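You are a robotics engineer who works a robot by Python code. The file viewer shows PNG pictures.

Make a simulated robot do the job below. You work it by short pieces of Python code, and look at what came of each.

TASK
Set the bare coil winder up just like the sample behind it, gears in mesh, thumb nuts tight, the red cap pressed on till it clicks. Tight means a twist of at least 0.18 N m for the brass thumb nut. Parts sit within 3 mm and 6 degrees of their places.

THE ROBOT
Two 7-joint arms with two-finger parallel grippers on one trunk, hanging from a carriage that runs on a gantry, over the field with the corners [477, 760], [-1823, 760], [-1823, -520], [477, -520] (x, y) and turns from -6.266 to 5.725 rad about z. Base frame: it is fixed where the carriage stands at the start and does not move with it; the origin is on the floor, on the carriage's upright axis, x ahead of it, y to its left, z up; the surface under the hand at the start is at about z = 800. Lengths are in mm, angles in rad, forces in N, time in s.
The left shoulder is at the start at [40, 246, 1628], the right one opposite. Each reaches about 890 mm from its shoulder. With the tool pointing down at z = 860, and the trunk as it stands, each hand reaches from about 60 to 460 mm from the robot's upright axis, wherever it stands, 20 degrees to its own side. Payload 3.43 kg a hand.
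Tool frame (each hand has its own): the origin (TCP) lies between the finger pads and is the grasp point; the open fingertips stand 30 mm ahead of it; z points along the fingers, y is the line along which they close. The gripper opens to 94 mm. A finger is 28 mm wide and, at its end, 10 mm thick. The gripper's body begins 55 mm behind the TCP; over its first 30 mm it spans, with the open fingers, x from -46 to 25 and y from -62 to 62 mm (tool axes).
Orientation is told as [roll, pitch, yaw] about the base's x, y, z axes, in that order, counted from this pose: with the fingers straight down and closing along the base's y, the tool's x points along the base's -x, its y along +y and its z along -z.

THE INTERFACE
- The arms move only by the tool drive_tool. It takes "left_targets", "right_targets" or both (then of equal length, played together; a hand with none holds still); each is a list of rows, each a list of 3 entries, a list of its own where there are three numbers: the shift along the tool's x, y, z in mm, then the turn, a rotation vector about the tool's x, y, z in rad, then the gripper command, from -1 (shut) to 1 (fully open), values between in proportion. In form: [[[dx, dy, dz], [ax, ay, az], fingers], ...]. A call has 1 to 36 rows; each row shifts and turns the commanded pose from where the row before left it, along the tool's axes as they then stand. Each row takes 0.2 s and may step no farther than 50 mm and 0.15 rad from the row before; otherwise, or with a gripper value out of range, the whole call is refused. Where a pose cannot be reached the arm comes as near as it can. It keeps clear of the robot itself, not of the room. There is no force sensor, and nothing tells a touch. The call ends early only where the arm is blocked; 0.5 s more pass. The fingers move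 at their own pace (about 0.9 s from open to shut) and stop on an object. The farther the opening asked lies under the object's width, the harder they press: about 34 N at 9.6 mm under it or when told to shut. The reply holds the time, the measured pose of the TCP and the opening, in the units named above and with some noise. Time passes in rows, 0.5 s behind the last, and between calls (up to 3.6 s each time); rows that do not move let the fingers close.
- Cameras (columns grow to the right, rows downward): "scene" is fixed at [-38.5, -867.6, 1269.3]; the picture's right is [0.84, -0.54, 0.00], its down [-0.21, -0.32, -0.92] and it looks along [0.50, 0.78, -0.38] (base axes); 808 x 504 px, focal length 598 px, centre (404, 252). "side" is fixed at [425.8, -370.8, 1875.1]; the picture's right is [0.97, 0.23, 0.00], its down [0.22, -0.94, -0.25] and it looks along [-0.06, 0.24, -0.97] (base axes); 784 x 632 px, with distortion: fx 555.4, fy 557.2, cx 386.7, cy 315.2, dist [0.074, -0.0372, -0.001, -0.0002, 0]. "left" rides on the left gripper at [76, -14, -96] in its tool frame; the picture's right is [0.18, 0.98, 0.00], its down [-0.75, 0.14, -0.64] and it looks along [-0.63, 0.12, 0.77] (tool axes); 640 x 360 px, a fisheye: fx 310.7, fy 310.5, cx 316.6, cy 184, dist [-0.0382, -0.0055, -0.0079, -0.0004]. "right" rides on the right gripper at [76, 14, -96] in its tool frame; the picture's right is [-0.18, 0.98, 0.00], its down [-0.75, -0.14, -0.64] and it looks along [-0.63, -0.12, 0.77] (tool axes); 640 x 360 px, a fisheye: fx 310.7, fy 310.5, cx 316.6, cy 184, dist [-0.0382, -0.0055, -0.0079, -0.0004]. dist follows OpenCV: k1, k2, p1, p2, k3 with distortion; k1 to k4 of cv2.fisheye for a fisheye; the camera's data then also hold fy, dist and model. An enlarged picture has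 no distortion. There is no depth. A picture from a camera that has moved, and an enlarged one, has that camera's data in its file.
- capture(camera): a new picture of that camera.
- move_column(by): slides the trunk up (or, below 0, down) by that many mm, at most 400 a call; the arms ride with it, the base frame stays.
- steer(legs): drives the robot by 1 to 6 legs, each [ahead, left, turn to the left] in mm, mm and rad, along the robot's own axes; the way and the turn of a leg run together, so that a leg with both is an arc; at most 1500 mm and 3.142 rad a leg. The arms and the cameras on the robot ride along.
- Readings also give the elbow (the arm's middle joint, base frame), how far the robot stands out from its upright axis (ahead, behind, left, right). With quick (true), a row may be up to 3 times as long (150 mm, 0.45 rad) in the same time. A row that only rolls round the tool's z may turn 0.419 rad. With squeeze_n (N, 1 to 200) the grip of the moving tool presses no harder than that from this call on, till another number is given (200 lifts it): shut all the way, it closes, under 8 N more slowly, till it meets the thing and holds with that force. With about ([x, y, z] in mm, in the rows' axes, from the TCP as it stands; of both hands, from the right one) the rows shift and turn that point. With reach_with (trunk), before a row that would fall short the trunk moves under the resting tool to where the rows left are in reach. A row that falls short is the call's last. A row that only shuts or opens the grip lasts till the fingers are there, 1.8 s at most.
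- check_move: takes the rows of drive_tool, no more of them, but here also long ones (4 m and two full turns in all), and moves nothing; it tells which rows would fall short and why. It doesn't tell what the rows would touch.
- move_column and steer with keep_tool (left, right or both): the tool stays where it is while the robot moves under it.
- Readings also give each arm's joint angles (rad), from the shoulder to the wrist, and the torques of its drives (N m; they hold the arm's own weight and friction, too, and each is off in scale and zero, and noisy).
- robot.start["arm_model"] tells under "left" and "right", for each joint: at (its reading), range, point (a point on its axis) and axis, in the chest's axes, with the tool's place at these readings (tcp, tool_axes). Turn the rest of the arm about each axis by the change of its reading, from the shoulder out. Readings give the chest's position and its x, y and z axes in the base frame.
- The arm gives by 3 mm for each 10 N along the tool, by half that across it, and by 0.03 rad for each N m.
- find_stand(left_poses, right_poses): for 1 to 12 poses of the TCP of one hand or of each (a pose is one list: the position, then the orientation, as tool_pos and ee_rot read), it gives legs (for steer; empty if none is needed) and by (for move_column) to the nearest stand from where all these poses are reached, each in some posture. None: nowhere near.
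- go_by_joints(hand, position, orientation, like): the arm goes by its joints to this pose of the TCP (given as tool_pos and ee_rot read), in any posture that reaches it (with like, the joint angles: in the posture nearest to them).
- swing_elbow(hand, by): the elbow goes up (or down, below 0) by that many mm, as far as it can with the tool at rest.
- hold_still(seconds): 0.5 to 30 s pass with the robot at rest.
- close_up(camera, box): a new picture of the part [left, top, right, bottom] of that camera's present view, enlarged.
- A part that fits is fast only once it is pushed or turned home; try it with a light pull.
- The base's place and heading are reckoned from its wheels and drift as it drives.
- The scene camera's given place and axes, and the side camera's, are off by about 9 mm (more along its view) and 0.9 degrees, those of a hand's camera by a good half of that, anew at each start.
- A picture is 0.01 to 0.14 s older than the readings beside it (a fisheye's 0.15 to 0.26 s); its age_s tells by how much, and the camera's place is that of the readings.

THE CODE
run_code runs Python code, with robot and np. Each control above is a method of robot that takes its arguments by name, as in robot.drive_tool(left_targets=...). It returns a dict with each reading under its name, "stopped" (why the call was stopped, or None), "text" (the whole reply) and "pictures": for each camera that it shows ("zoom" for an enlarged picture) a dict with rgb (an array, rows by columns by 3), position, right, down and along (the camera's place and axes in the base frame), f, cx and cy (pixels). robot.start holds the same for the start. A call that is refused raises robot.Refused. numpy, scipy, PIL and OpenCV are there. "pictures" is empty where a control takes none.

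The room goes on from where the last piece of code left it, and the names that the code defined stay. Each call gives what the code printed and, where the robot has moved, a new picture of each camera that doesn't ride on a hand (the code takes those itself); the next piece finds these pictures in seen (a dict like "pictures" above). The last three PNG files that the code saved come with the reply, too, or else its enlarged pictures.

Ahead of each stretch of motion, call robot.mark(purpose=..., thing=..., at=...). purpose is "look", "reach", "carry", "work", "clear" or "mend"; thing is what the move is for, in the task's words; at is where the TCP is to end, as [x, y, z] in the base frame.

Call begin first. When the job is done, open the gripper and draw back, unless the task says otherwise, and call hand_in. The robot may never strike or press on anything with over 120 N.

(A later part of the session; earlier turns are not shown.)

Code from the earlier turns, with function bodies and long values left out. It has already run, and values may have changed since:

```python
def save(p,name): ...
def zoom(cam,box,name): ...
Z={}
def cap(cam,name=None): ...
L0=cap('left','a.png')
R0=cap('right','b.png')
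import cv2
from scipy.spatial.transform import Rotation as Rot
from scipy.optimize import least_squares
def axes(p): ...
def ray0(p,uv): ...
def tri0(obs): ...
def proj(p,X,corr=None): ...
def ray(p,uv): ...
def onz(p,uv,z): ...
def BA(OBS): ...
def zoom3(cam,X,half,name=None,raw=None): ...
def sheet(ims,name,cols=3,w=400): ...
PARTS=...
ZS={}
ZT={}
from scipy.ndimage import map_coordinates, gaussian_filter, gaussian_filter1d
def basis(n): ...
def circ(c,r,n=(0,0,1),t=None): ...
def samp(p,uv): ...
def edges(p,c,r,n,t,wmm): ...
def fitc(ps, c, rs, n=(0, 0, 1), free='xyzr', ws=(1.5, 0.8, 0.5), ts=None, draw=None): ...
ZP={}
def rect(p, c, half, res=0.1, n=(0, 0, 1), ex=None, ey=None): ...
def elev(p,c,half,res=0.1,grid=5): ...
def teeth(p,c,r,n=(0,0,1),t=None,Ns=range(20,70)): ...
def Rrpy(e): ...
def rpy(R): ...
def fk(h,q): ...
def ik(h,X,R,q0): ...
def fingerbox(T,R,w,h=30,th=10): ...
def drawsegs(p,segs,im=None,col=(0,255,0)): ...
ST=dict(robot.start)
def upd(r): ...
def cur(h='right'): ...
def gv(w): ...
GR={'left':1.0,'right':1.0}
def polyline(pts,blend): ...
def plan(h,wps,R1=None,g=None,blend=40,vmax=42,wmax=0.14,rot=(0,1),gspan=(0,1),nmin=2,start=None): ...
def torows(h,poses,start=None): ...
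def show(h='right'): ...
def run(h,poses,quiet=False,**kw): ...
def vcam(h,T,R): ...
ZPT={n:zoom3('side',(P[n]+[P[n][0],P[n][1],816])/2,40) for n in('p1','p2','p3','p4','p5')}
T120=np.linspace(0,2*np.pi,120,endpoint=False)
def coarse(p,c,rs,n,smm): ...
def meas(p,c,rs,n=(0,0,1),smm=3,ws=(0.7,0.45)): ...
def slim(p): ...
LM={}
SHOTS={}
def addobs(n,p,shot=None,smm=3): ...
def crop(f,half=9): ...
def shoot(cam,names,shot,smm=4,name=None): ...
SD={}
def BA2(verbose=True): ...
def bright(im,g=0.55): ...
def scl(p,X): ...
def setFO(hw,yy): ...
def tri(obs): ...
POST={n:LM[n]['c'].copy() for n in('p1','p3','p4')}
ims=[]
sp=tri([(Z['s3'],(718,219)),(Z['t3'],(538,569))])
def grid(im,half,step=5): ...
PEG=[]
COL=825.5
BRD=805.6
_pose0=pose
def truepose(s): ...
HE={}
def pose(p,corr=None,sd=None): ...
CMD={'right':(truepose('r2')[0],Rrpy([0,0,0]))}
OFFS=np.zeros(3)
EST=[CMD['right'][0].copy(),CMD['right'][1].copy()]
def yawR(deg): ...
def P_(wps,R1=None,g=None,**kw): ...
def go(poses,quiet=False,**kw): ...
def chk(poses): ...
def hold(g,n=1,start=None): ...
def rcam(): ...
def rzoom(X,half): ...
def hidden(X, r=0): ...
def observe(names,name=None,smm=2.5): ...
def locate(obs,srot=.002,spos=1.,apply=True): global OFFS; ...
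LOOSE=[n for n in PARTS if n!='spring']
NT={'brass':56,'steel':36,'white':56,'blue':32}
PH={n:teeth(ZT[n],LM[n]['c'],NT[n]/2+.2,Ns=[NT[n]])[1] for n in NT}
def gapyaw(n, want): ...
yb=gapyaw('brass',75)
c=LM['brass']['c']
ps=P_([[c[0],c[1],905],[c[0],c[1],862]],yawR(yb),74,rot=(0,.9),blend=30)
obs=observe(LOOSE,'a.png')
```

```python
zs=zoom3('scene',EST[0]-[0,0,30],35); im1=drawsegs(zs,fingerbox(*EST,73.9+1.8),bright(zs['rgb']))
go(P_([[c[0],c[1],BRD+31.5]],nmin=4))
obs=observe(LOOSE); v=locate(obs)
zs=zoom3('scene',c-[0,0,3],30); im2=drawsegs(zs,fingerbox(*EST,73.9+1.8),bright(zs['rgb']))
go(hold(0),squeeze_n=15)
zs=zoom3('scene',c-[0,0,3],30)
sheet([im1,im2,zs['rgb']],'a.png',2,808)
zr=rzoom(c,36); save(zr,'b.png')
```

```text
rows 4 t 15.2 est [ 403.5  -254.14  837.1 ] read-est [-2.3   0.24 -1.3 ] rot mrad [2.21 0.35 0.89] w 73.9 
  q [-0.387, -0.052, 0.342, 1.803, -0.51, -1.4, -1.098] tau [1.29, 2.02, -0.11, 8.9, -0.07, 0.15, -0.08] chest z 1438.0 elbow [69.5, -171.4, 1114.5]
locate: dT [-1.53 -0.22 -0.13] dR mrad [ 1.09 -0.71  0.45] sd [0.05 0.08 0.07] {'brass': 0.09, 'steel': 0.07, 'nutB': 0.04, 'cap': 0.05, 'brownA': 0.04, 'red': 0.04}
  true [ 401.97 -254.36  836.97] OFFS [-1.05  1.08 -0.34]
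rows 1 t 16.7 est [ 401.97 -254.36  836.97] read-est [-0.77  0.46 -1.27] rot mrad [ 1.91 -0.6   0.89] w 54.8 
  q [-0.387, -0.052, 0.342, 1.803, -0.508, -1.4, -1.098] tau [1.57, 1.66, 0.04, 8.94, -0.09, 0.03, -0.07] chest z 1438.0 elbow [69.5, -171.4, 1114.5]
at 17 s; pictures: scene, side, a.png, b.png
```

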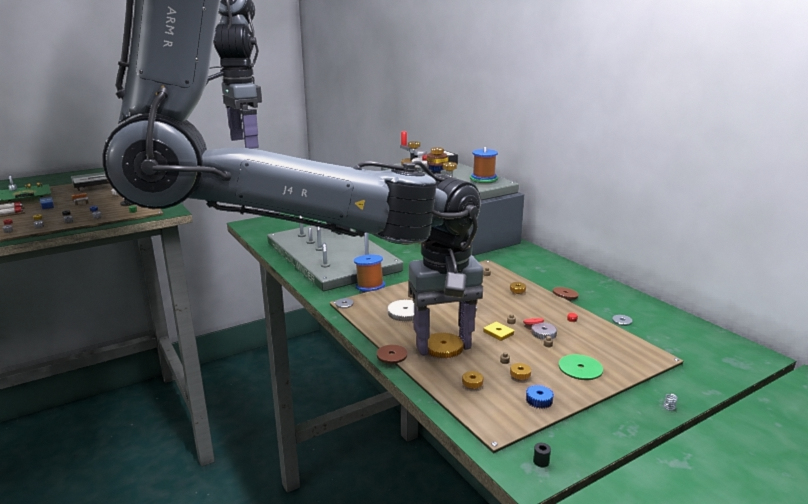

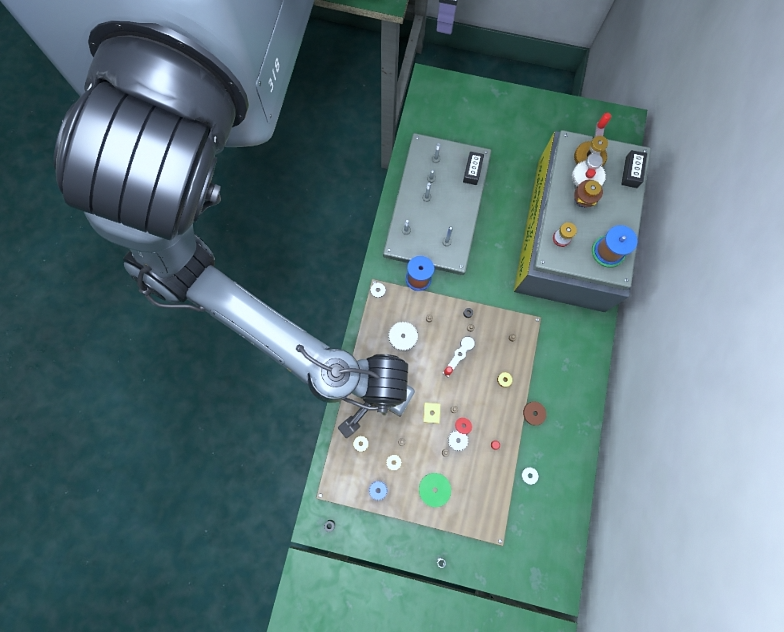

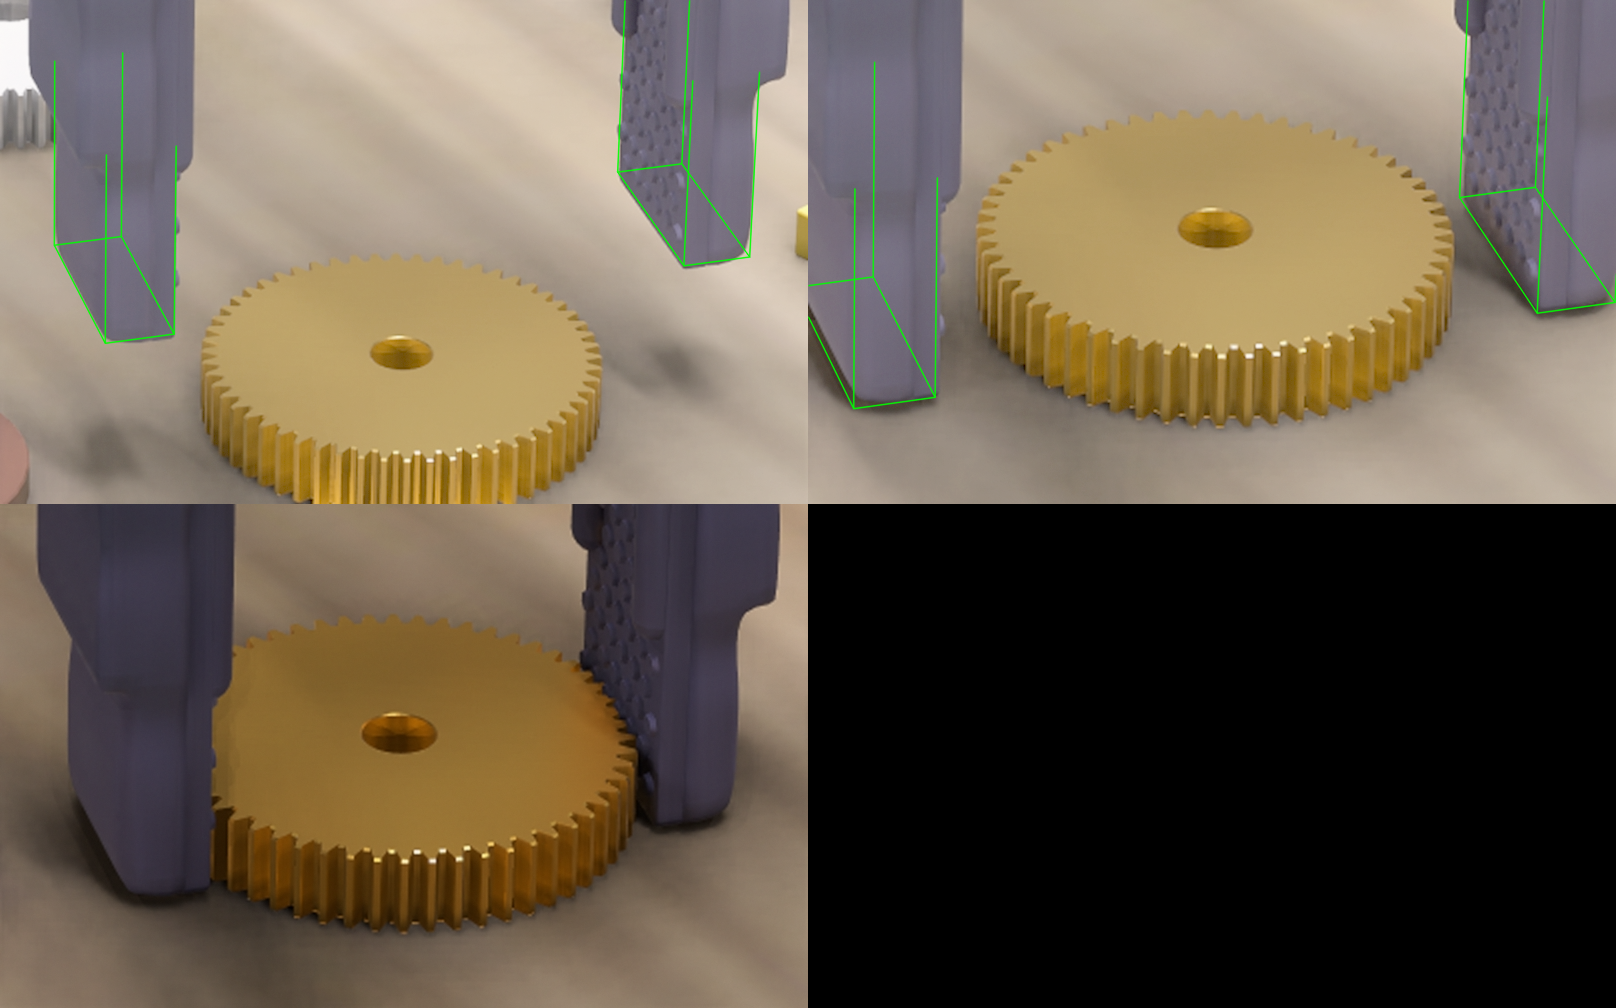

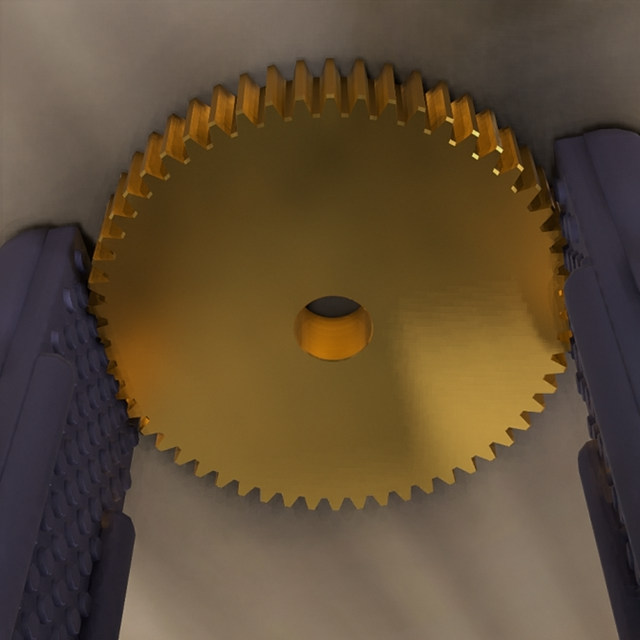

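```python
HT={'brass':10,'steel':10,'white':10,'blue':13,'spS':10,'spL':20,'crank':8,'nutA':13,'nutB':13,'nutC':13,'cap':9.7,'brownA':5,'brownB':5,'yellow':8,'washA':4,'washB':4,'red':4,'spring':16,'green':4,'spool':52}
HELD={}
def inhand(n,guess=None,free='xyr',rs=None,ts=None,smm=2):
    T,R=EST; g=T+R@(HELD['t'] if guess is None else guess); rs=rs or LM[n]['r']; nn=R@HELD.get('n',np.array([0,0,-1.]))
    z=rzoom(g,max(rs)+8); c0=coarse(z,g,rs,nn,smm) if smm else g
    f=fitc([z],c0,rs,nn,free,ws=(.8,.5,.4),ts=ts); f['uv']=proj(z,f['c']); f['sc']=scl(z,f['c']); f['z']=z
    f['t']=R.T@(f['c']-T); f['nt']=R.T@f['n']
    print('in hand',n,f['t'],'r',f['r'],'n',np.round(f['nt'],3),'med',round(f['med'],3),f['N']); return f
def grabbed(n,**kw):
    HELD.clear(); LOOSE.remove(n) if n in LOOSE else None
    obs=observe(LOOSE); locate(obs,spos=.4)
    f=inhand(n,EST[1].T@(LM[n]['c']-EST[0]),**kw); HELD.update(name=n,t=f['t']); return f
f=grabbed('brass')
def handteeth(n):
    T,R=EST; cc=T+R@HELD['t']; z=rzoom(cc,NT[n]/2+7); yaw=np.degrees(rpy(R)[2])
    t=np.radians(yaw+np.linspace(-45,45,400)); v=samp(z,proj(z,circ(cc,NT[n]/2+.1,(0,0,1),t))); 
    out=[]
    for k in range(3):
        u=v[:,k]-gaussian_filter1d(v[:,k],40); a=(u*np.hanning(400)*np.exp(1j*NT[n]*t)).mean(); out.append((round(np.degrees(np.angle(a))/NT[n],2),round(abs(a),1)))
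    return out,z,cc
def tcp_for(pt,R): return np.array(pt,float)-R@HELD['t']
def carry(post,R1,gap=5,ztr=940,lift=None,via=None):
    X=EST[0]; tgt=tcp_for(POST[post]+[0,0,HT[HELD['name']]+gap],R1); zt=max(ztr,tgt[2]+25)
    return P_([[X[0],X[1],lift or 915]]+(via or [])+[[tgt[0],tgt[1],zt],tgt],R1,rot=(.1,.85),blend=45),tgt
ps,tgt=carry('p1',yawR(90),ztr=950,lift=930)
robot.mark(purpose='carry',thing='brass gear to the crank post',at=tcp_for([*POST['p1'][:2],COL+10],yawR(90)).tolist())
go(ps)
raw=cap('right','a.png')
f=inhand('brass')
zs=zoom3('scene',POST['p1'],50,'b.png')
```

```text
locate: dT [ 0.58  0.17 -0.1 ] dR mrad [ 1.72 -1.54  0.6 ] sd [0.05 0.06 0.06] {'steel': 0.05, 'nutB': 0.05, 'cap': 0.03, 'brownA': 0.01, 'brownB': 0.02, 'yellow': 0.04, 'red': 0.03}
  true [ 402.55 -254.19  836.87] OFFS [-0.48  1.25 -0.44]
in hand brass [-0.36  0.03 21.27] r [4.54] n [ 0.  0. -1.] med 0.041 120
rows 19 t 22.3 est [393.8  248.59 912.76] read-est [-0.4   0.11  0.44] rot mrad [-1.   -3.   -0.79] w 54.4 
  q [1.068, -0.412, -1.976, 1.136, -1.204, -0.339, 1.581] tau [13.66, -7.4, 7.44, 3.1, -0.05, 0.0, -0.08] chest z 1436.7 elbow [428.6, -13.0, 1281.0]
in hand brass [-0.92 -0.04 21.27] r [4.63] n [ 0.  0. -1.] med 0.037 117
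at 22 s; pictures: scene, side, a.png, b.png
```

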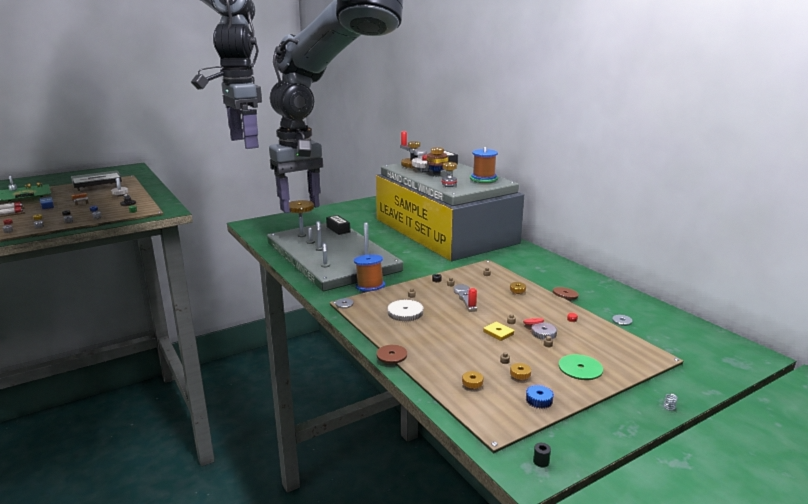

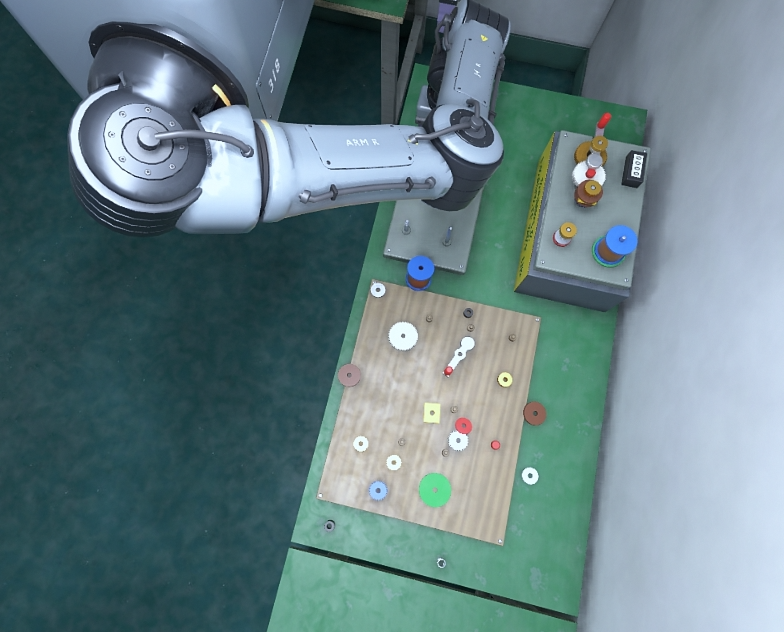

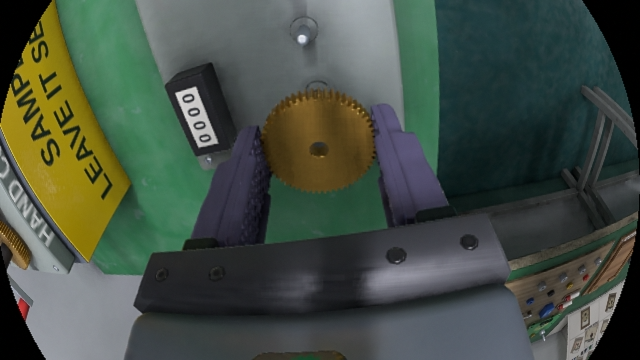

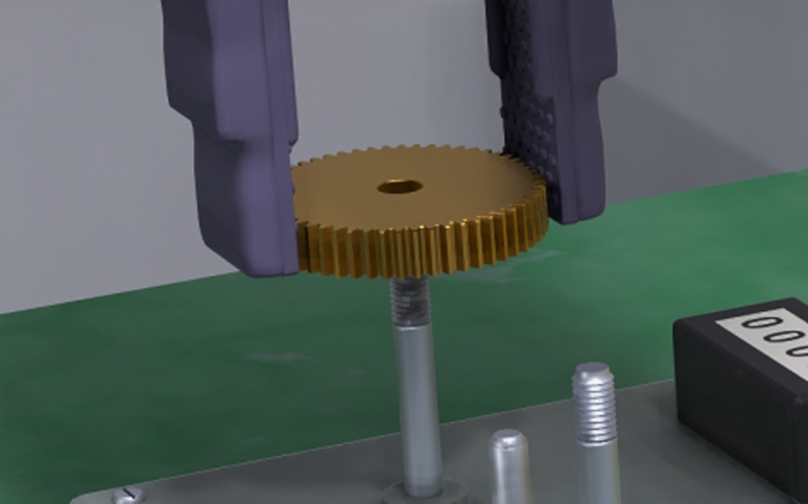

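```python
UP=np.array([0,0,1.])
for n in('p2','p5'): LM[n]=dict(c=POST[n].copy(),r=[2.47],n=UP)
for n in('p1','p3','p4'): LM[n]['r']=[2.97]
for i in range(1,6): LM['c%d'%i]=dict(c=np.r_[POST['p%d'%i][:2],COL-.1],r=[8.75],n=UP)
LEFT=[truepose('l2')[0].copy(),truepose('l2')[1].copy()]
def lcam():
    p=slim(L0); p.pop('delta',None); p['cam']='left'; p['TR']=tuple(LEFT); return p
def lzoom(X,half):
    z=zoom3('left',X,half,raw=lcam()); z['TR']=tuple(LEFT); return z
show('left')
zl=lzoom(POST['p1']+[0,-10,0],40); print(zl['f'])
ims=[zl['rgb']]
for n in('p2','p3','p4','p5'):
    try:
        z=lzoom(LM[n]['c'],12); g=meas(z,LM[n]['c'],LM[n]['r'],smm=3); print(n,z['f'],g['ok'],g['c']-LM[n]['c'],g['r'],g['med']); ims.append(g['ims'][0])
    except Exception as e: print(n,e)
sheet(ims,'a.png',3,500)
obs=observe(['p2','p3','c2','c3'],'b.png'); v=locate(obs,apply=False)
zs=zoom3('scene',EST[0]+EST[1]@HELD['t'],20); g=meas(zs,EST[0]+EST[1]@f['t'],[4.6],smm=2.5); print(g['c'],g['r'],g['med'],g['ok'])
save(dict(rgb=g['ims'][0]),'c.png')
```

```text
left [358.8, 467.4, 1009.9] [0.0, -0.001, 0.0] w 93.9 q [0.86, 1.58, -1.534, 2.285, -1.025, -0.415, 2.157] tau [4.52, 6.69, 5.01, 3.94, -0.04, 0.05, -0.12] chest [129.1, 69.7, 1436.7] t 22.3
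967.7
p2 2387.5 False [-0.2   2.18  0.  ] [3.69] 0.0616890654072034
p3 2387.5 False [ 2.53 -0.29  0.  ] [5.92] 0.10674461591932909
p4 420.9 True [ 0.15 -2.16  0.  ] [2.99] 0.019478167372315194
p5 need at least one array to concatenate
locate: dT [-0.28  0.45  0.54] dR mrad [-12.4   -1.07  -0.05] sd [0.23 0.64 1.18] {'p2': 0.17, 'c2': 0.14}
[392.61 247.39 891.49] [4.45] 0.03788552495241059 True
at 22 s; pictures: a.png, b.png, c.png
```

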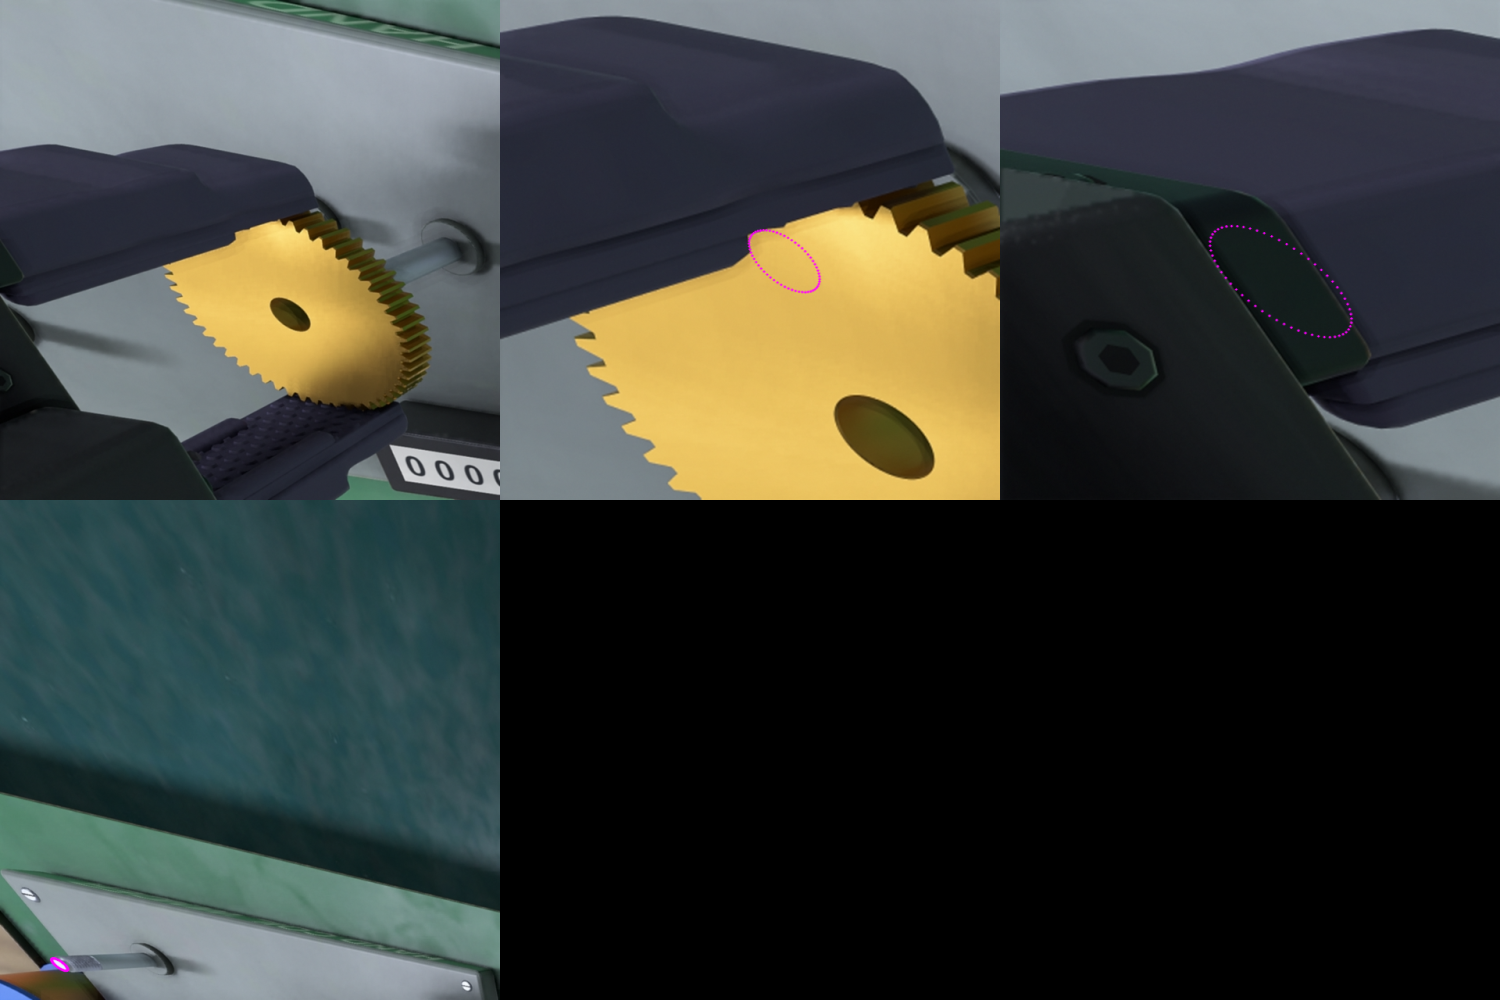

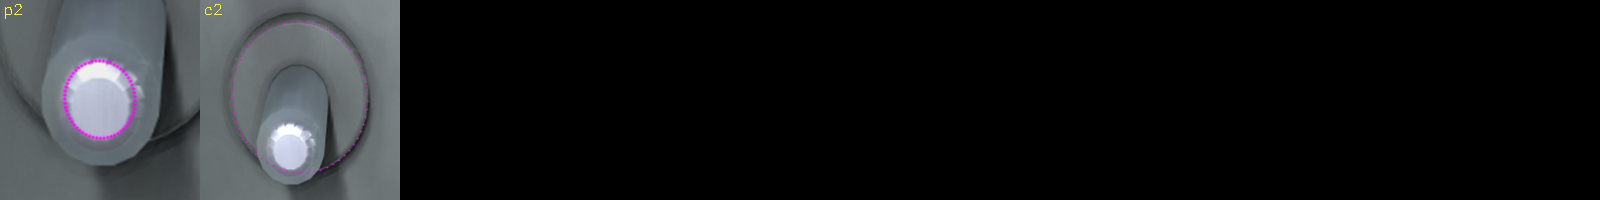

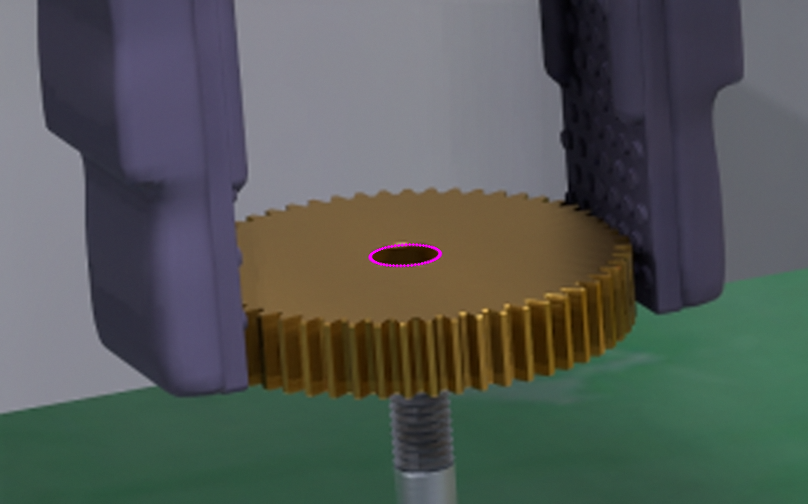

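```python
def edgept(p,X,Tg,wmm,gmin=2.0):
    uv=proj(p,X); tg=proj(p,X+0.01*Tg)-uv; nr=np.c_[tg[:,1],-tg[:,0]]; nr/=np.linalg.norm(nr,axis=1)[:,None]
    sc=scl(p,X.mean(0)); w=max(2.0,wmm*sc); s=np.arange(-w,w+.01,0.25); pts=uv[:,None,:]+s[None,:,None]*nr[:,None,:]
    g=np.linalg.norm(gaussian_filter1d(samp(p,pts),3,axis=1,order=1,mode='nearest'),axis=2); i=g.argmax(1); H,W=p['rgb'].shape[:2]
    e=pts[np.arange(len(X)),i]; ok=(i>1)&(i<len(s)-2)&(g.max(1)*4>gmin)&(e[:,0]>2)&(e[:,0]<W-3)&(e[:,1]>2)&(e[:,1]<H-3)
    return ok,e,nr,sc
def rectpts(v,m=12):
    cx,cy,z,a,b=v; u=np.linspace(-.85,.85,m); X=[];Tg=[]
    for s in(1,-1):
        X+=[np.c_[cx+s*a+0*u,cy+b*u,z+0*u],np.c_[cx+a*u,cy+s*b+0*u,z+0*u]]; Tg+=[np.tile([0,1.,0],(m,1)),np.tile([1.,0,0],(m,1))]
    return np.vstack(X),np.vstack(Tg)
def dots(p,X,im=None,col=(255,0,255)):
    im=p['rgb'].copy() if im is None else im
    for q in proj(p,X): cv2.circle(im,(int(round(q[0]*16)),int(round(q[1]*16))),18,col,-1,cv2.LINE_AA,4)
    return im
zl1=Z['l1']; zl1.pop('delta',None)
ob=[(n,meas(zl1,LM[n]['c'],[2.97],smm=3)['uv']) for n in('p1','p3','p4')]
def res(v): zl1['delta']=v; return np.r_[np.concatenate([(proj(zl1,LM[n]['c'])-uv)/.15 for n,uv in ob]),v/[1,1,1,.0015,.0015,.0015]]
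s=least_squares(res,np.zeros(6)); res(s.x); print(s.x[:3],s.x[3:]*1000,s.fun[:6])
cs=[tri([(zl1,a),(Z['w_s'],b)]) for a,b in(((290,440),(380,84)),((346,453),(380,84)),((290,440),(428,116)),((279,463),(459,110)),((333,474),(410,79)))]
print(np.array(cs))
zc=zoom3('scene',cs[3]+[-8,20,0],25)
sheet([zc['rgb'],rect(zl1,cs[3]+[-8,20,0],32,.1)],'a.png',2,640)
```

```text
[ 0.7  -0.64  0.8 ] [ 0.35 -0.6   0.74] [ 0.21 -0.05 -0.02  0.08 -0.24  0.04]
[[452.82 208.34 864.03]
 [465.95 260.62 847.1 ]
 [465.93 215.66 846.15]
 [482.63 219.2  844.56]
 [481.84 263.2  845.68]]
at 22 s; pictures: a.png
```

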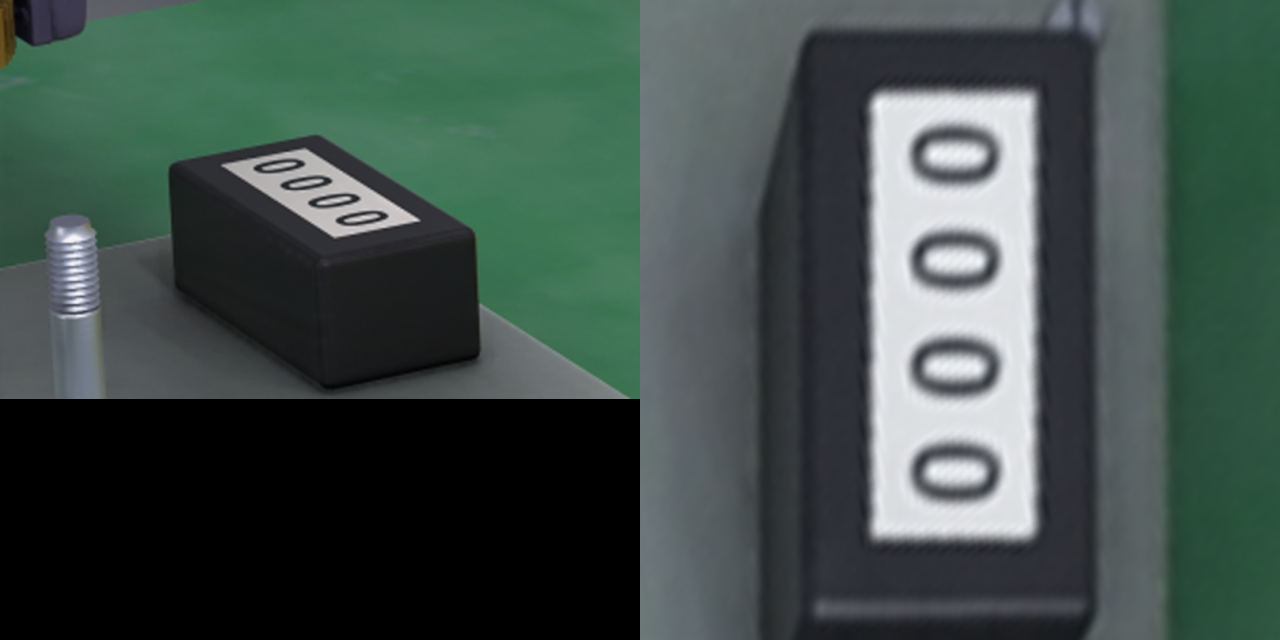

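```python
v=np.array([473.8,239.0,845.9,8.3,22.4])
for w in(2,1,.6):
    X,Tg=rectpts(v); E=[(p,)+edgept(p,X,Tg,w) for p in(zl1,zc)]
    s=least_squares(lambda v:np.concatenate([(((proj(p,rectpts(v)[0])-e)*nr).sum(1)/sc)[ok] for p,ok,e,nr,sc in E]),v,loss='cauchy',f_scale=.08); v=s.x
LABEL=v; print(v,np.median(np.abs(s.fun)))
DIA={'brass':58,'steel':38,'white':58,'blue':34,'spS':18,'spL':18,'crank':22,'nutA':28,'nutB':28,'nutC':28,'cap':16,'brownA':44,'brownB':44,'yellow':47,'washA':30,'washB':30,'red':32,'spring':14,'green':60,'spool':52}
STACK={p:[] for p in POST}
def stacktop(p): return COL+sum(HT[n] for n in STACK[p])
def cyls(skip=None):
    out=[]
    for p in POST:
        z=COL
        for n in STACK[p]: out.append((POST[p][:2],DIA[n]/2,z,z+HT[n])); z+=HT[n]
        if p!=skip: out.append((POST[p][:2],4,COL,POST[p][2]))
    return out
def visible(o,X,skip=None,held=True,m=.8):
    T,R=EST; w=ST['right_grip_width']; d=o-X; L=np.linalg.norm(d,axis=1)[:,None]; k=np.arange(1.2,230,.8)
    S=X[:,None,:]+k[None,:,None]*(d/L)[:,None,:]; ins=k[None,:]<L-15; s=(S-T)@R
    b=(np.abs(s[...,0])<14+m)&(np.abs(s[...,1])>w/2-m)&(np.abs(s[...,1])<w/2+np.where(s[...,2]>2,11,18)+m)&(s[...,2]<30+m)&(s[...,2]>-55)
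    b|=(s[...,0]<26)&(s[...,0]>-46)&(np.abs(s[...,1])<62)&(s[...,2]<-53)
    if held and HELD:
        t=HELD['t']; n=HELD['name']; b|=(np.hypot(s[...,0]-t[0],s[...,1]-t[1])<DIA[n]/2+m)&(s[...,2]>t[2]-m)&(s[...,2]<t[2]+HT[n]+m)
    for xy,r,z0,z1 in cyls(skip): b|=(np.hypot(S[...,0]-xy[0],S[...,1]-xy[1])<r+m)&(S[...,2]>z0)&(S[...,2]<z1-.01)
    return ~(b&ins).any(1)
def circT(c,r,n=UP,t=T120[::2]): X=circ(c,r,n,t); return X,(circ(c,r,n,t+1e-3)-X)/1e-3/r
def statics(o):
    G={'label':rectpts(LABEL)+(None,)}
    for p,c in POST.items():
        thr=p in('p1','p3','p4'); z0=stacktop(p)+1.5; z1=c[2]-(15 if thr else 3)
        d=(c-o)[:2]; Ld=np.linalg.norm(d); a0=np.arctan2(d[1],d[0]); al=np.pi/2+np.arcsin(4/Ld); X=[];Tg=[]
        if z1>z0+2:
            zs_=np.linspace(z0,z1,12)
            for sg in(1,-1): X.append(np.c_[np.tile(c[:2]+3.97*np.array([np.cos(a0+sg*al),np.sin(a0+sg*al)]),(12,1)),zs_]); Tg.append(np.tile(UP,(12,1)))
            G['shaft'+p]=(np.vstack(X),np.vstack(Tg),p)
        if thr and not any(n.startswith('nut') for n in STACK[p]): G['top'+p]=circT(c,2.97,t=T120[::4])+(p,)
        if STACK[p] and STACK[p][-1] in PLACED and 'edge' in PLACED[STACK[p][-1]]: G['on'+p]=PLACED[STACK[p][-1]]['edge']+(None,)
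    return G
PLACED={}
def heldcurves(t,nt):
    n=HELD['name']; return [circT(t,r,nt) for r in HELD.get('rs',LM[n]['r'])]
def solve(name=None,spos=1.,tilt=False,apply=True,ws=(1.6,.9,.5,.4),sz=.25,useheld=True):
    global OFFS
    T0=CMD['right'][0]+OFFS; R0c=cur()[1]; EST[:]=[T0,R0c]; o=pose(rcam())[0]; items=[]
    for k,(X,Tg,sk) in statics(o).items():
        uv=proj(rcam(),X); ok=visible(o,X,sk)&(uv[:,0]>55)&(uv[:,0]<585)&(uv[:,1]>5)&(uv[:,1]<300)
        if ok.sum()>=8:
            X,Tg=X[ok],Tg[ok]; cc=(X.max(0)+X.min(0))/2; items.append([k,rzoom(cc,np.linalg.norm(X-cc,axis=1).max()+7),X,Tg,'w'])
    hv=bool(HELD) and useheld; t0=HELD['t'].copy() if hv else np.zeros(3); n0=HELD.get('n',np.array([0,0,-1.]))
    if hv:
        cw=T0+R0c@t0; rm=max(HELD.get('rs',LM[HELD['name']]['r']))
        items.append(['heldR',rzoom(cw,rm+7),None,None,'h']); items.append(['heldS',zoom3('scene',cw,max(rm+4,20)),None,None,'h'])
    def geo(v):
        T=T0+v[:3]; R=Rot.from_rotvec(v[3:6]).as_matrix()@R0c; t=t0+v[6:9]; nt=n0+np.r_[v[9:11],0]
        for it in items:
            if it[1]['cam']=='right': it[1]['TR']=(T,R)
            if it[4]=='h':
                cs=heldcurves(T+R@t,R@nt); it[2]=np.vstack([c[0] for c in cs]); it[3]=np.vstack([c[1] for c in cs])
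        return T,R,t,nt/np.linalg.norm(nt)
    v=np.zeros(11); pr=np.array([spos]*3+[.0012]*3+[1.,.15,sz]+([.05,.05] if tilt else [.003,.003]))
    for iw,w in enumerate(ws):
        T,R,t,nt=geo(v); EST[:]=[T,R]; E=[]
        for k,p,X,Tg,ty in items:
            if k=='heldS' and iw==0 and len(items)>2: E.append(None); continue
            ok,e,nr,sc=edgept(p,X,Tg,w if k!='heldS' else max(w,.6))
            if ty=='h': ok&=visible(pose(p)[0],X,held=False,m=.3,skip=HELD.get('post'))
            E.append((ok,e,nr,sc))
        def parts(v):
            geo(v); return [((((proj(it[1],it[2])-E_[1])*E_[2]).sum(1)/E_[3])[E_[0]]) if E_ else np.zeros(0) for it,E_ in zip(items,E)]
        fs=.1*max(1,w/.5)
        def res(v):
            out=[]
            for r in parts(v): out.append(np.sign(r)*np.sqrt(np.log1p((r/fs)**2))*(fs/.1)*np.sqrt(4/max(len(r),12)))
            return np.r_[np.concatenate(out),v/pr]
        s=least_squares(res,v,x_scale=pr); v=s.x
    rr=parts(v); T,R,t,nt=geo(v); sd=np.sqrt(np.diag(np.linalg.inv(s.jac.T@s.jac)))
    print('solve dT',v[:3],'sd',sd[:3],'tilt/yaw vs cmd mrad',1000*Rot.from_matrix(R@CMD['right'][1].T).as_rotvec(),{it[0]:(len(r),round(float(np.median(np.abs(r))),2) if len(r) else None) for it,r in zip(items,rr)})
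    if name: sheet([dots(it[1],it[2][E_[0]],bright(it[1]['rgb'],.7)) for it,E_ in zip(items,E)],name,5,340)
    if apply:
        OFFS=OFFS+v[:3]; EST[:]=[T,R]
        if hv:
            HELD['t']=t
            if tilt: HELD['n']=nt
    if hv:
        top=T+R@t; nw=R@nt; bot=top-nw*HT[HELD['name']]; p=min(POST,key=lambda k:np.linalg.norm(POST[k][:2]-bot[:2]))
        print('  in hand',t,'axis',np.round(nw[:2],3),'bottom - tip of',p,bot-POST[p]); return bot-POST[p]
HELD['t']=f['t'].copy()
d=solve('a.png',tilt=False)
print(handteeth('brass')[0])
```

```text
[473.62 238.59 845.9    8.1   22.16] 0.020753990104975088
solve dT [-0.53 -0.68  2.04] sd [0.19 0.24 0.25] tilt/yaw vs cmd mrad [-1.06 -3.27 -1.22] {'label': (44, 0.03), 'shaftp2': (24, 0.13), 'heldR': (58, 0.04), 'heldS': (19, 0.17)}
  in hand [-0.92 -0.05 21.3 ] axis [-0.  0.] bottom - tip of p1 [-0.35 -0.14  7.01]
[(np.float64(2.74), np.float64(7.4)), (np.float64(2.34), np.float64(0.5)), (np.float64(-0.4), np.float64(2.6))]
at 22 s; pictures: a.png
```

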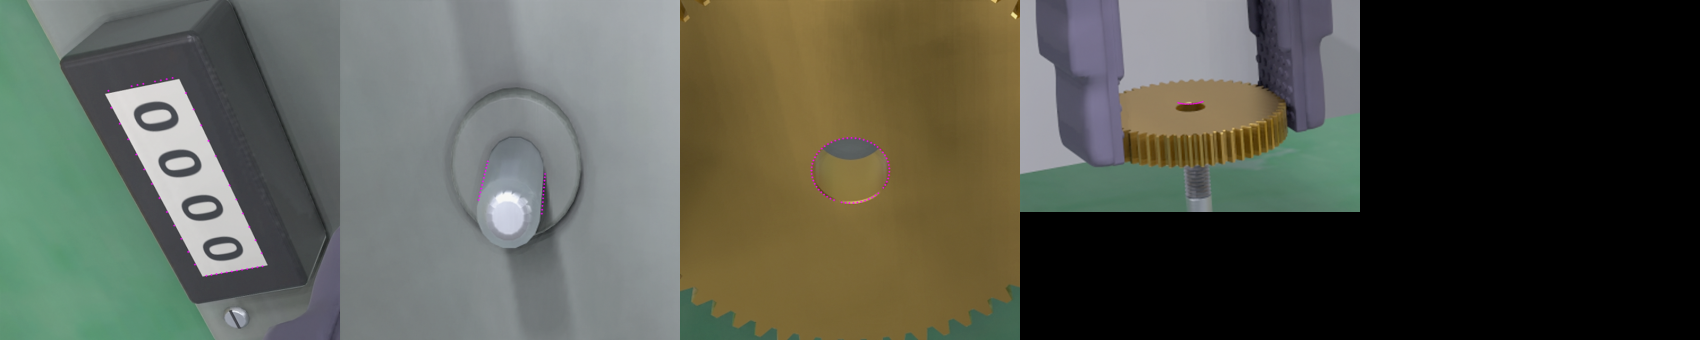

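```python
OFFS=np.array([-0.48,1.25,-0.44]); HELD['t']=f['t'].copy()
def solve(name=None,spos=1.,tilt=False,apply=True,ws=(2.5,1.5,.8,.5,.4),sz=.25,useheld=True,scene=True):
    global OFFS
    T0=CMD['right'][0]+OFFS; R0c=cur()[1]; EST[:]=[T0,R0c]; o=pose(rcam())[0]; items=[]
    for k,(X,Tg,sk) in statics(o).items():
        uv=proj(rcam(),X); ok=visible(o,X,sk)&(uv[:,0]>55)&(uv[:,0]<585)&(uv[:,1]>5)&(uv[:,1]<300)
        if ok.sum()>=8:
            X,Tg=X[ok],Tg[ok]; cc=(X.max(0)+X.min(0))/2; items.append([k,rzoom(cc,np.linalg.norm(X-cc,axis=1).max()+7),X,Tg,'w'])
    hv=bool(HELD) and useheld; t0=HELD['t'].copy() if hv else np.zeros(3); n0=HELD.get('n',np.array([0,0,-1.])); PT=[]; ims=[]
    if hv:
        cw=T0+R0c@t0; rs=HELD.get('rs',LM[HELD['name']]['r']); rm=max(rs); nn=R0c@n0
        for z in [rzoom(cw,rm+7)]+([zoom3('scene',cw,max(rm+4,20))] if scene else []):
            c0=coarse(z,cw,rs,nn,2 if z['cam']=='right' else 4); ts=[T120[visible(pose(z)[0],circ(c0,r,nn),held=False,m=1.,skip=HELD.get('post'))] for r in rs]
            if sum(map(len,ts))<40: print('held part hidden in',z['cam']); continue
            g=fitc([z],c0,rs,nn,'xyr',ws=(.7,.45),ts=ts); g['uv']=proj(z,g['c']); g['sc']=scl(z,g['c']); ims.append(crop(g,rm+3))
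            print('  ',z['cam'],'r',g['r'],'med',round(g['med'],3),g['N'],end=';'); PT.append((z,g['uv'],g['sc']))
            if tilt and z['cam']=='right':
                g2=fitc([z],g['c'],rs,nn,'xyrn',ws=(.7,.45),ts=ts); print(' tilt',np.round(g2['n'],3),end=';')
    def geo(v):
        T=T0+v[:3]; R=Rot.from_rotvec(v[3:6]).as_matrix()@R0c
        for p in [it[1] for it in items]+[q[0] for q in PT]:
            if p['cam']=='right': p['TR']=(T,R)
        return T,R,t0+v[6:9]
    v=np.zeros(9); pr=np.array([spos]*3+[.0012]*3+[1.,.3,sz])
    for iw,w in enumerate((None,)+tuple(ws)):
        T,R,t=geo(v); EST[:]=[T,R]; E=[edgept(p,X,Tg,w) if w and (w<2 or not k.startswith('shaft')) else None for k,p,X,Tg,ty in items]
        def parts(v):
            T,R,t=geo(v); return [((((proj(it[1],it[2])-E_[1])*E_[2]).sum(1)/E_[3])[E_[0]]) if E_ else np.zeros(0) for it,E_ in zip(items,E)],[(proj(z,T+R@t)-uv)/sc for z,uv,sc in PT]
        fs=.1*max(1,(w or 1)/.35)
        def res(v):
            a,b=parts(v); return np.concatenate([np.sign(r)*np.sqrt(np.log1p((r/fs)**2))*(fs/.1)*np.sqrt(4/max(len(r),12)) for r in a]+[x/.1 for x in b]+[v/pr])
        s=least_squares(res,v,x_scale=pr); v=s.x
    rr,pp=parts(v); T,R,t=geo(v); sd=np.sqrt(np.diag(np.linalg.inv(s.jac.T@s.jac)))
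    print('\nsolve dT',v[:3],'sd',sd[:3],'rot vs cmd mrad',1000*Rot.from_matrix(R@CMD['right'][1].T).as_rotvec(),{it[0]:(len(r),len(it[2]),round(float(np.median(np.abs(r))),2) if len(r) else None) for it,r in zip(items,rr)},np.array(pp).ravel())
    if name: sheet([dots(it[1],it[2],bright(it[1]['rgb'],.7)) for it in items]+ims,name,5,330)
    if apply:
        OFFS=OFFS+v[:3]; EST[:]=[T,R]
        if hv: HELD['t']=t
    if hv:
        top=T+R@t; nw=R@n0; bot=top-nw*HT[HELD['name']]; p=min(POST,key=lambda k:np.linalg.norm(POST[k][:2]-bot[:2]))
        print('  in hand',t,'bottom - tip of',p,bot-POST[p]); return bot-POST[p]
d=solve('a.png')
```

```text
right r [4.64] med 0.03 116;   scene r [4.45] med 0.034 120;
solve dT [-0.61 -0.43 -0.51] sd [0.13 0.15 0.24] rot vs cmd mrad [-1.11 -3.1  -0.56] {'label': (11, 48, 0.01), 'shaftp2': (24, 24, 0.11)} [ 0.02 -0.    0.02 -0.01]
  in hand [-0.96 -0.03 21.33] bottom - tip of p1 [-0.46  0.14  4.44]
at 22 s; pictures: a.png
```

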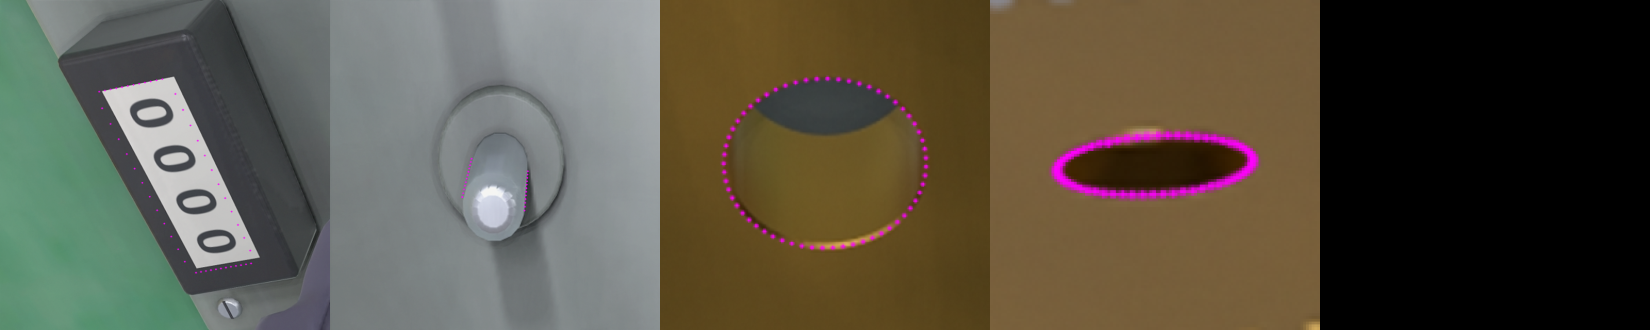

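```python
X,Tg=rectpts(LABEL)
zr=rzoom(LABEL[:3],32); zlf=lzoom(LABEL[:3],32)
im=dots(zl1,X)[400:500,250:370]
zp=rzoom(POST['p2']-[0,0,12],16)
imp=dots(zp,np.vstack([circ(POST['p2'],2.47),circ(POST['p2']-[0,0,1.6],4),circ([*POST['p2'][:2],COL],9),circ([*POST['p2'][:2],COL],4)])[::2],bright(zp['rgb']))
sheet([cv2.resize(im,None,fx=5,fy=5,interpolation=cv2.INTER_CUBIC),dots(zc,X),dots(zr,X),dots(zlf,X),imp],'a.png',3,600)
```

```text
at 22 s; pictures: a.png
```

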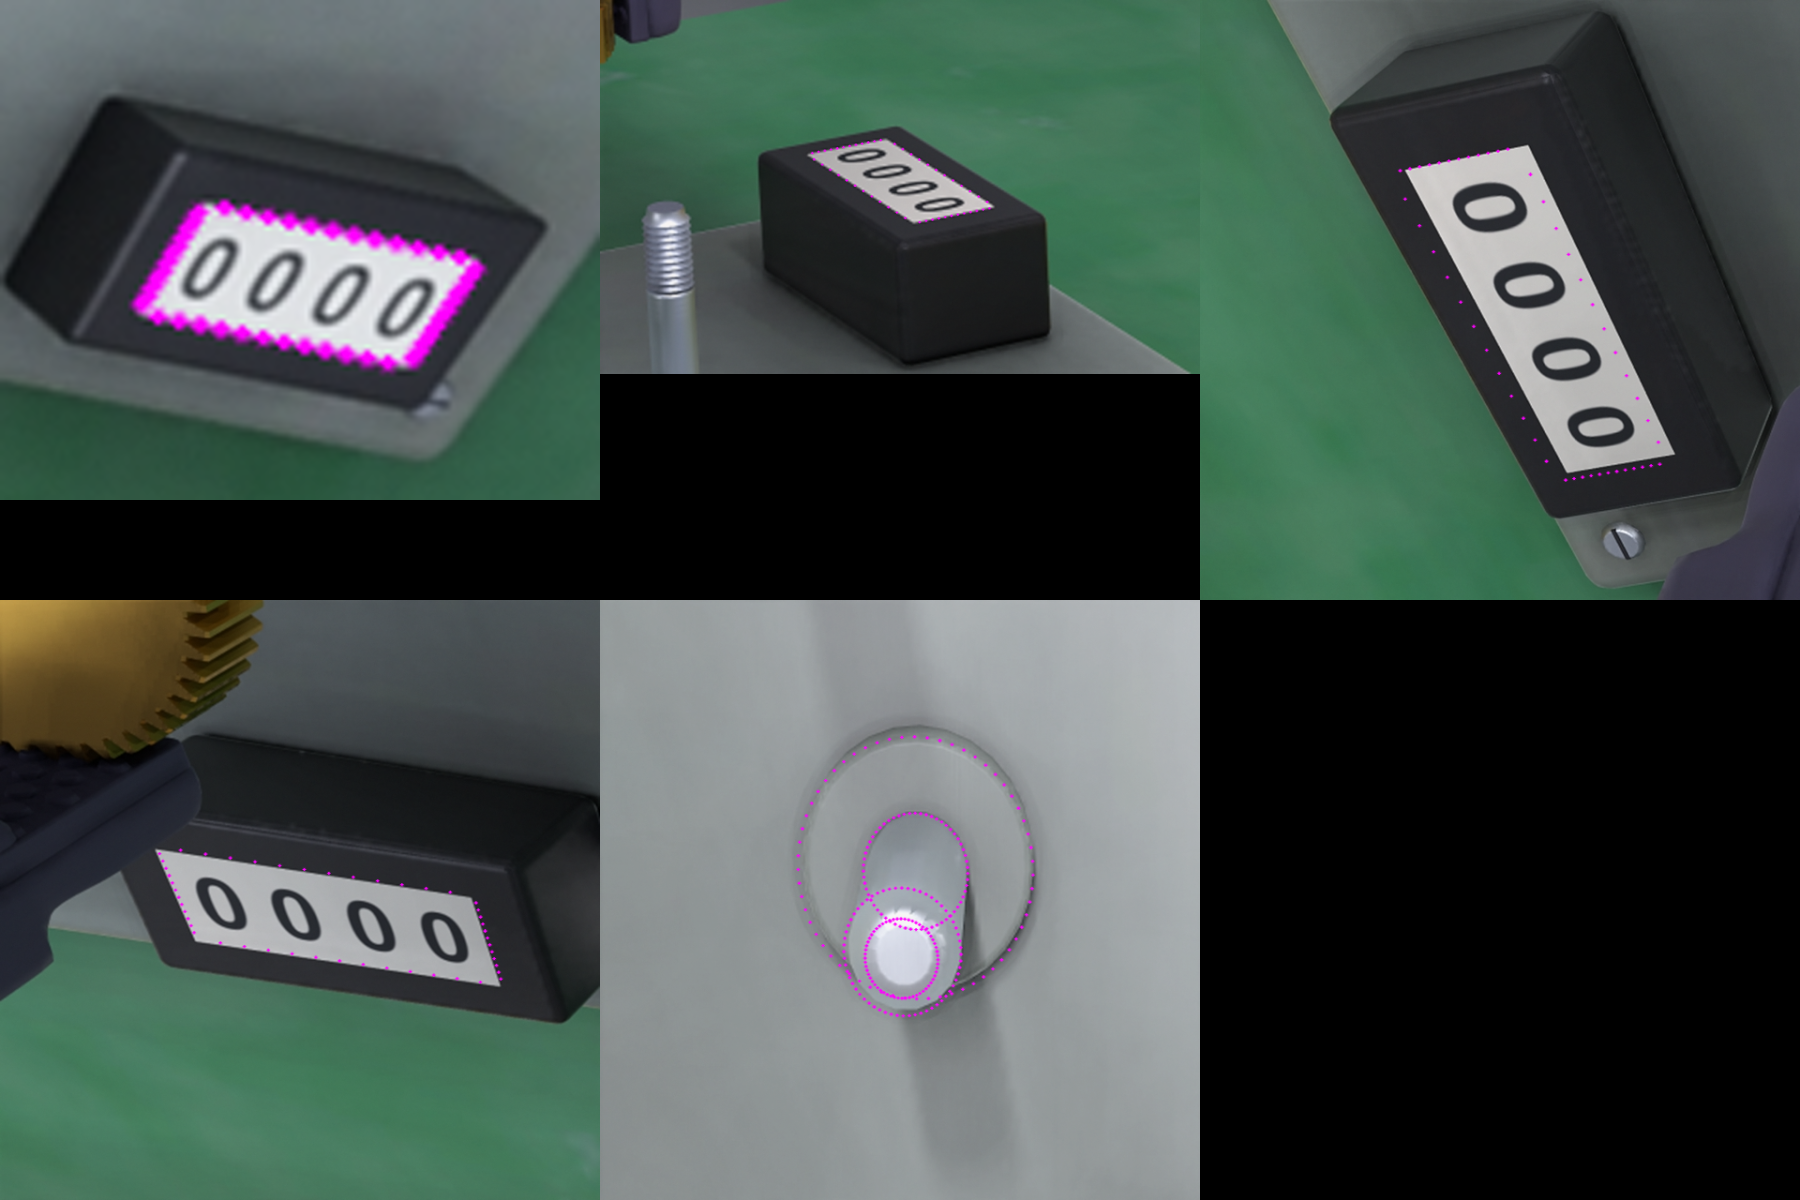

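```python
T0,R0c=EST[0].copy(),EST[1].copy(); X,Tg=rectpts(LABEL); v=np.zeros(6)
Xb,Tb=circT([*POST['p2'][:2],COL],3.97,t=np.radians(np.linspace(190,350,20)))
zp2=rzoom(POST['p2']-[0,0,12],16); g=meas(zp2,POST['p2'],[1.9],smm=1); print(g['r'],g['med'])
for w in(2.5,1.5,.8,.5):
    def setp(v):
        for p in(zr,zp2): p['TR']=(T0+v[:3],Rot.from_rotvec(v[3:]).as_matrix()@R0c)
    setp(v); E=[(zr,X)+edgept(zr,X,Tg,w,8),(zp2,Xb)+edgept(zp2,Xb,Tb,.6)]
    def res(v): setp(v); return np.concatenate([(((proj(p,x)-e)*nr).sum(1)/sc)[ok] for p,x,ok,e,nr,sc in E]+[(proj(zp2,POST['p2'])-g['uv'])/g['sc']*3,v/[30,30,30,.5,.5,.5]])
    s=least_squares(res,v,loss='soft_l1',f_scale=.1,x_scale=[1,1,1,.005,.005,.005]); v=s.x
print(v[:3],v[3:]*1000,np.median(np.abs(s.fun)),np.abs(s.fun).max())
zh=rzoom(EST[0]-[0,0,25],45); zs=zoom3('scene',EST[0]-[0,0,22],32)
sg=fingerbox(*EST,54.4+1.8)
sheet([drawsegs(zh,sg,bright(zh['rgb'])),drawsegs(zs,sg,bright(zs['rgb']))],'a.png',2,808)
print(zr['f'],zr['cx'],zr['cy'],zr['position'],zr['along'],zr['right'],pose(rcam()))
```

```text
[1.85] 0.026938664316237596
[ 0.16 -1.22  3.46] [ 8.23  2.92 -2.33] 0.05064909431860776 0.5567479891035891
1574.9 1026.5 700.1 [ 378.7  172.5 1008. ] [ 0.12  0.63 -0.77] [-0.98  0.19 -0.  ] (array([ 378.49,  166.32, 1017.  ]), array([[-0.98,  0.14,  0.12],
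       [ 0.19,  0.75,  0.63],
       [-0.  ,  0.64, -0.77]]))
at 22 s; pictures: a.png
```

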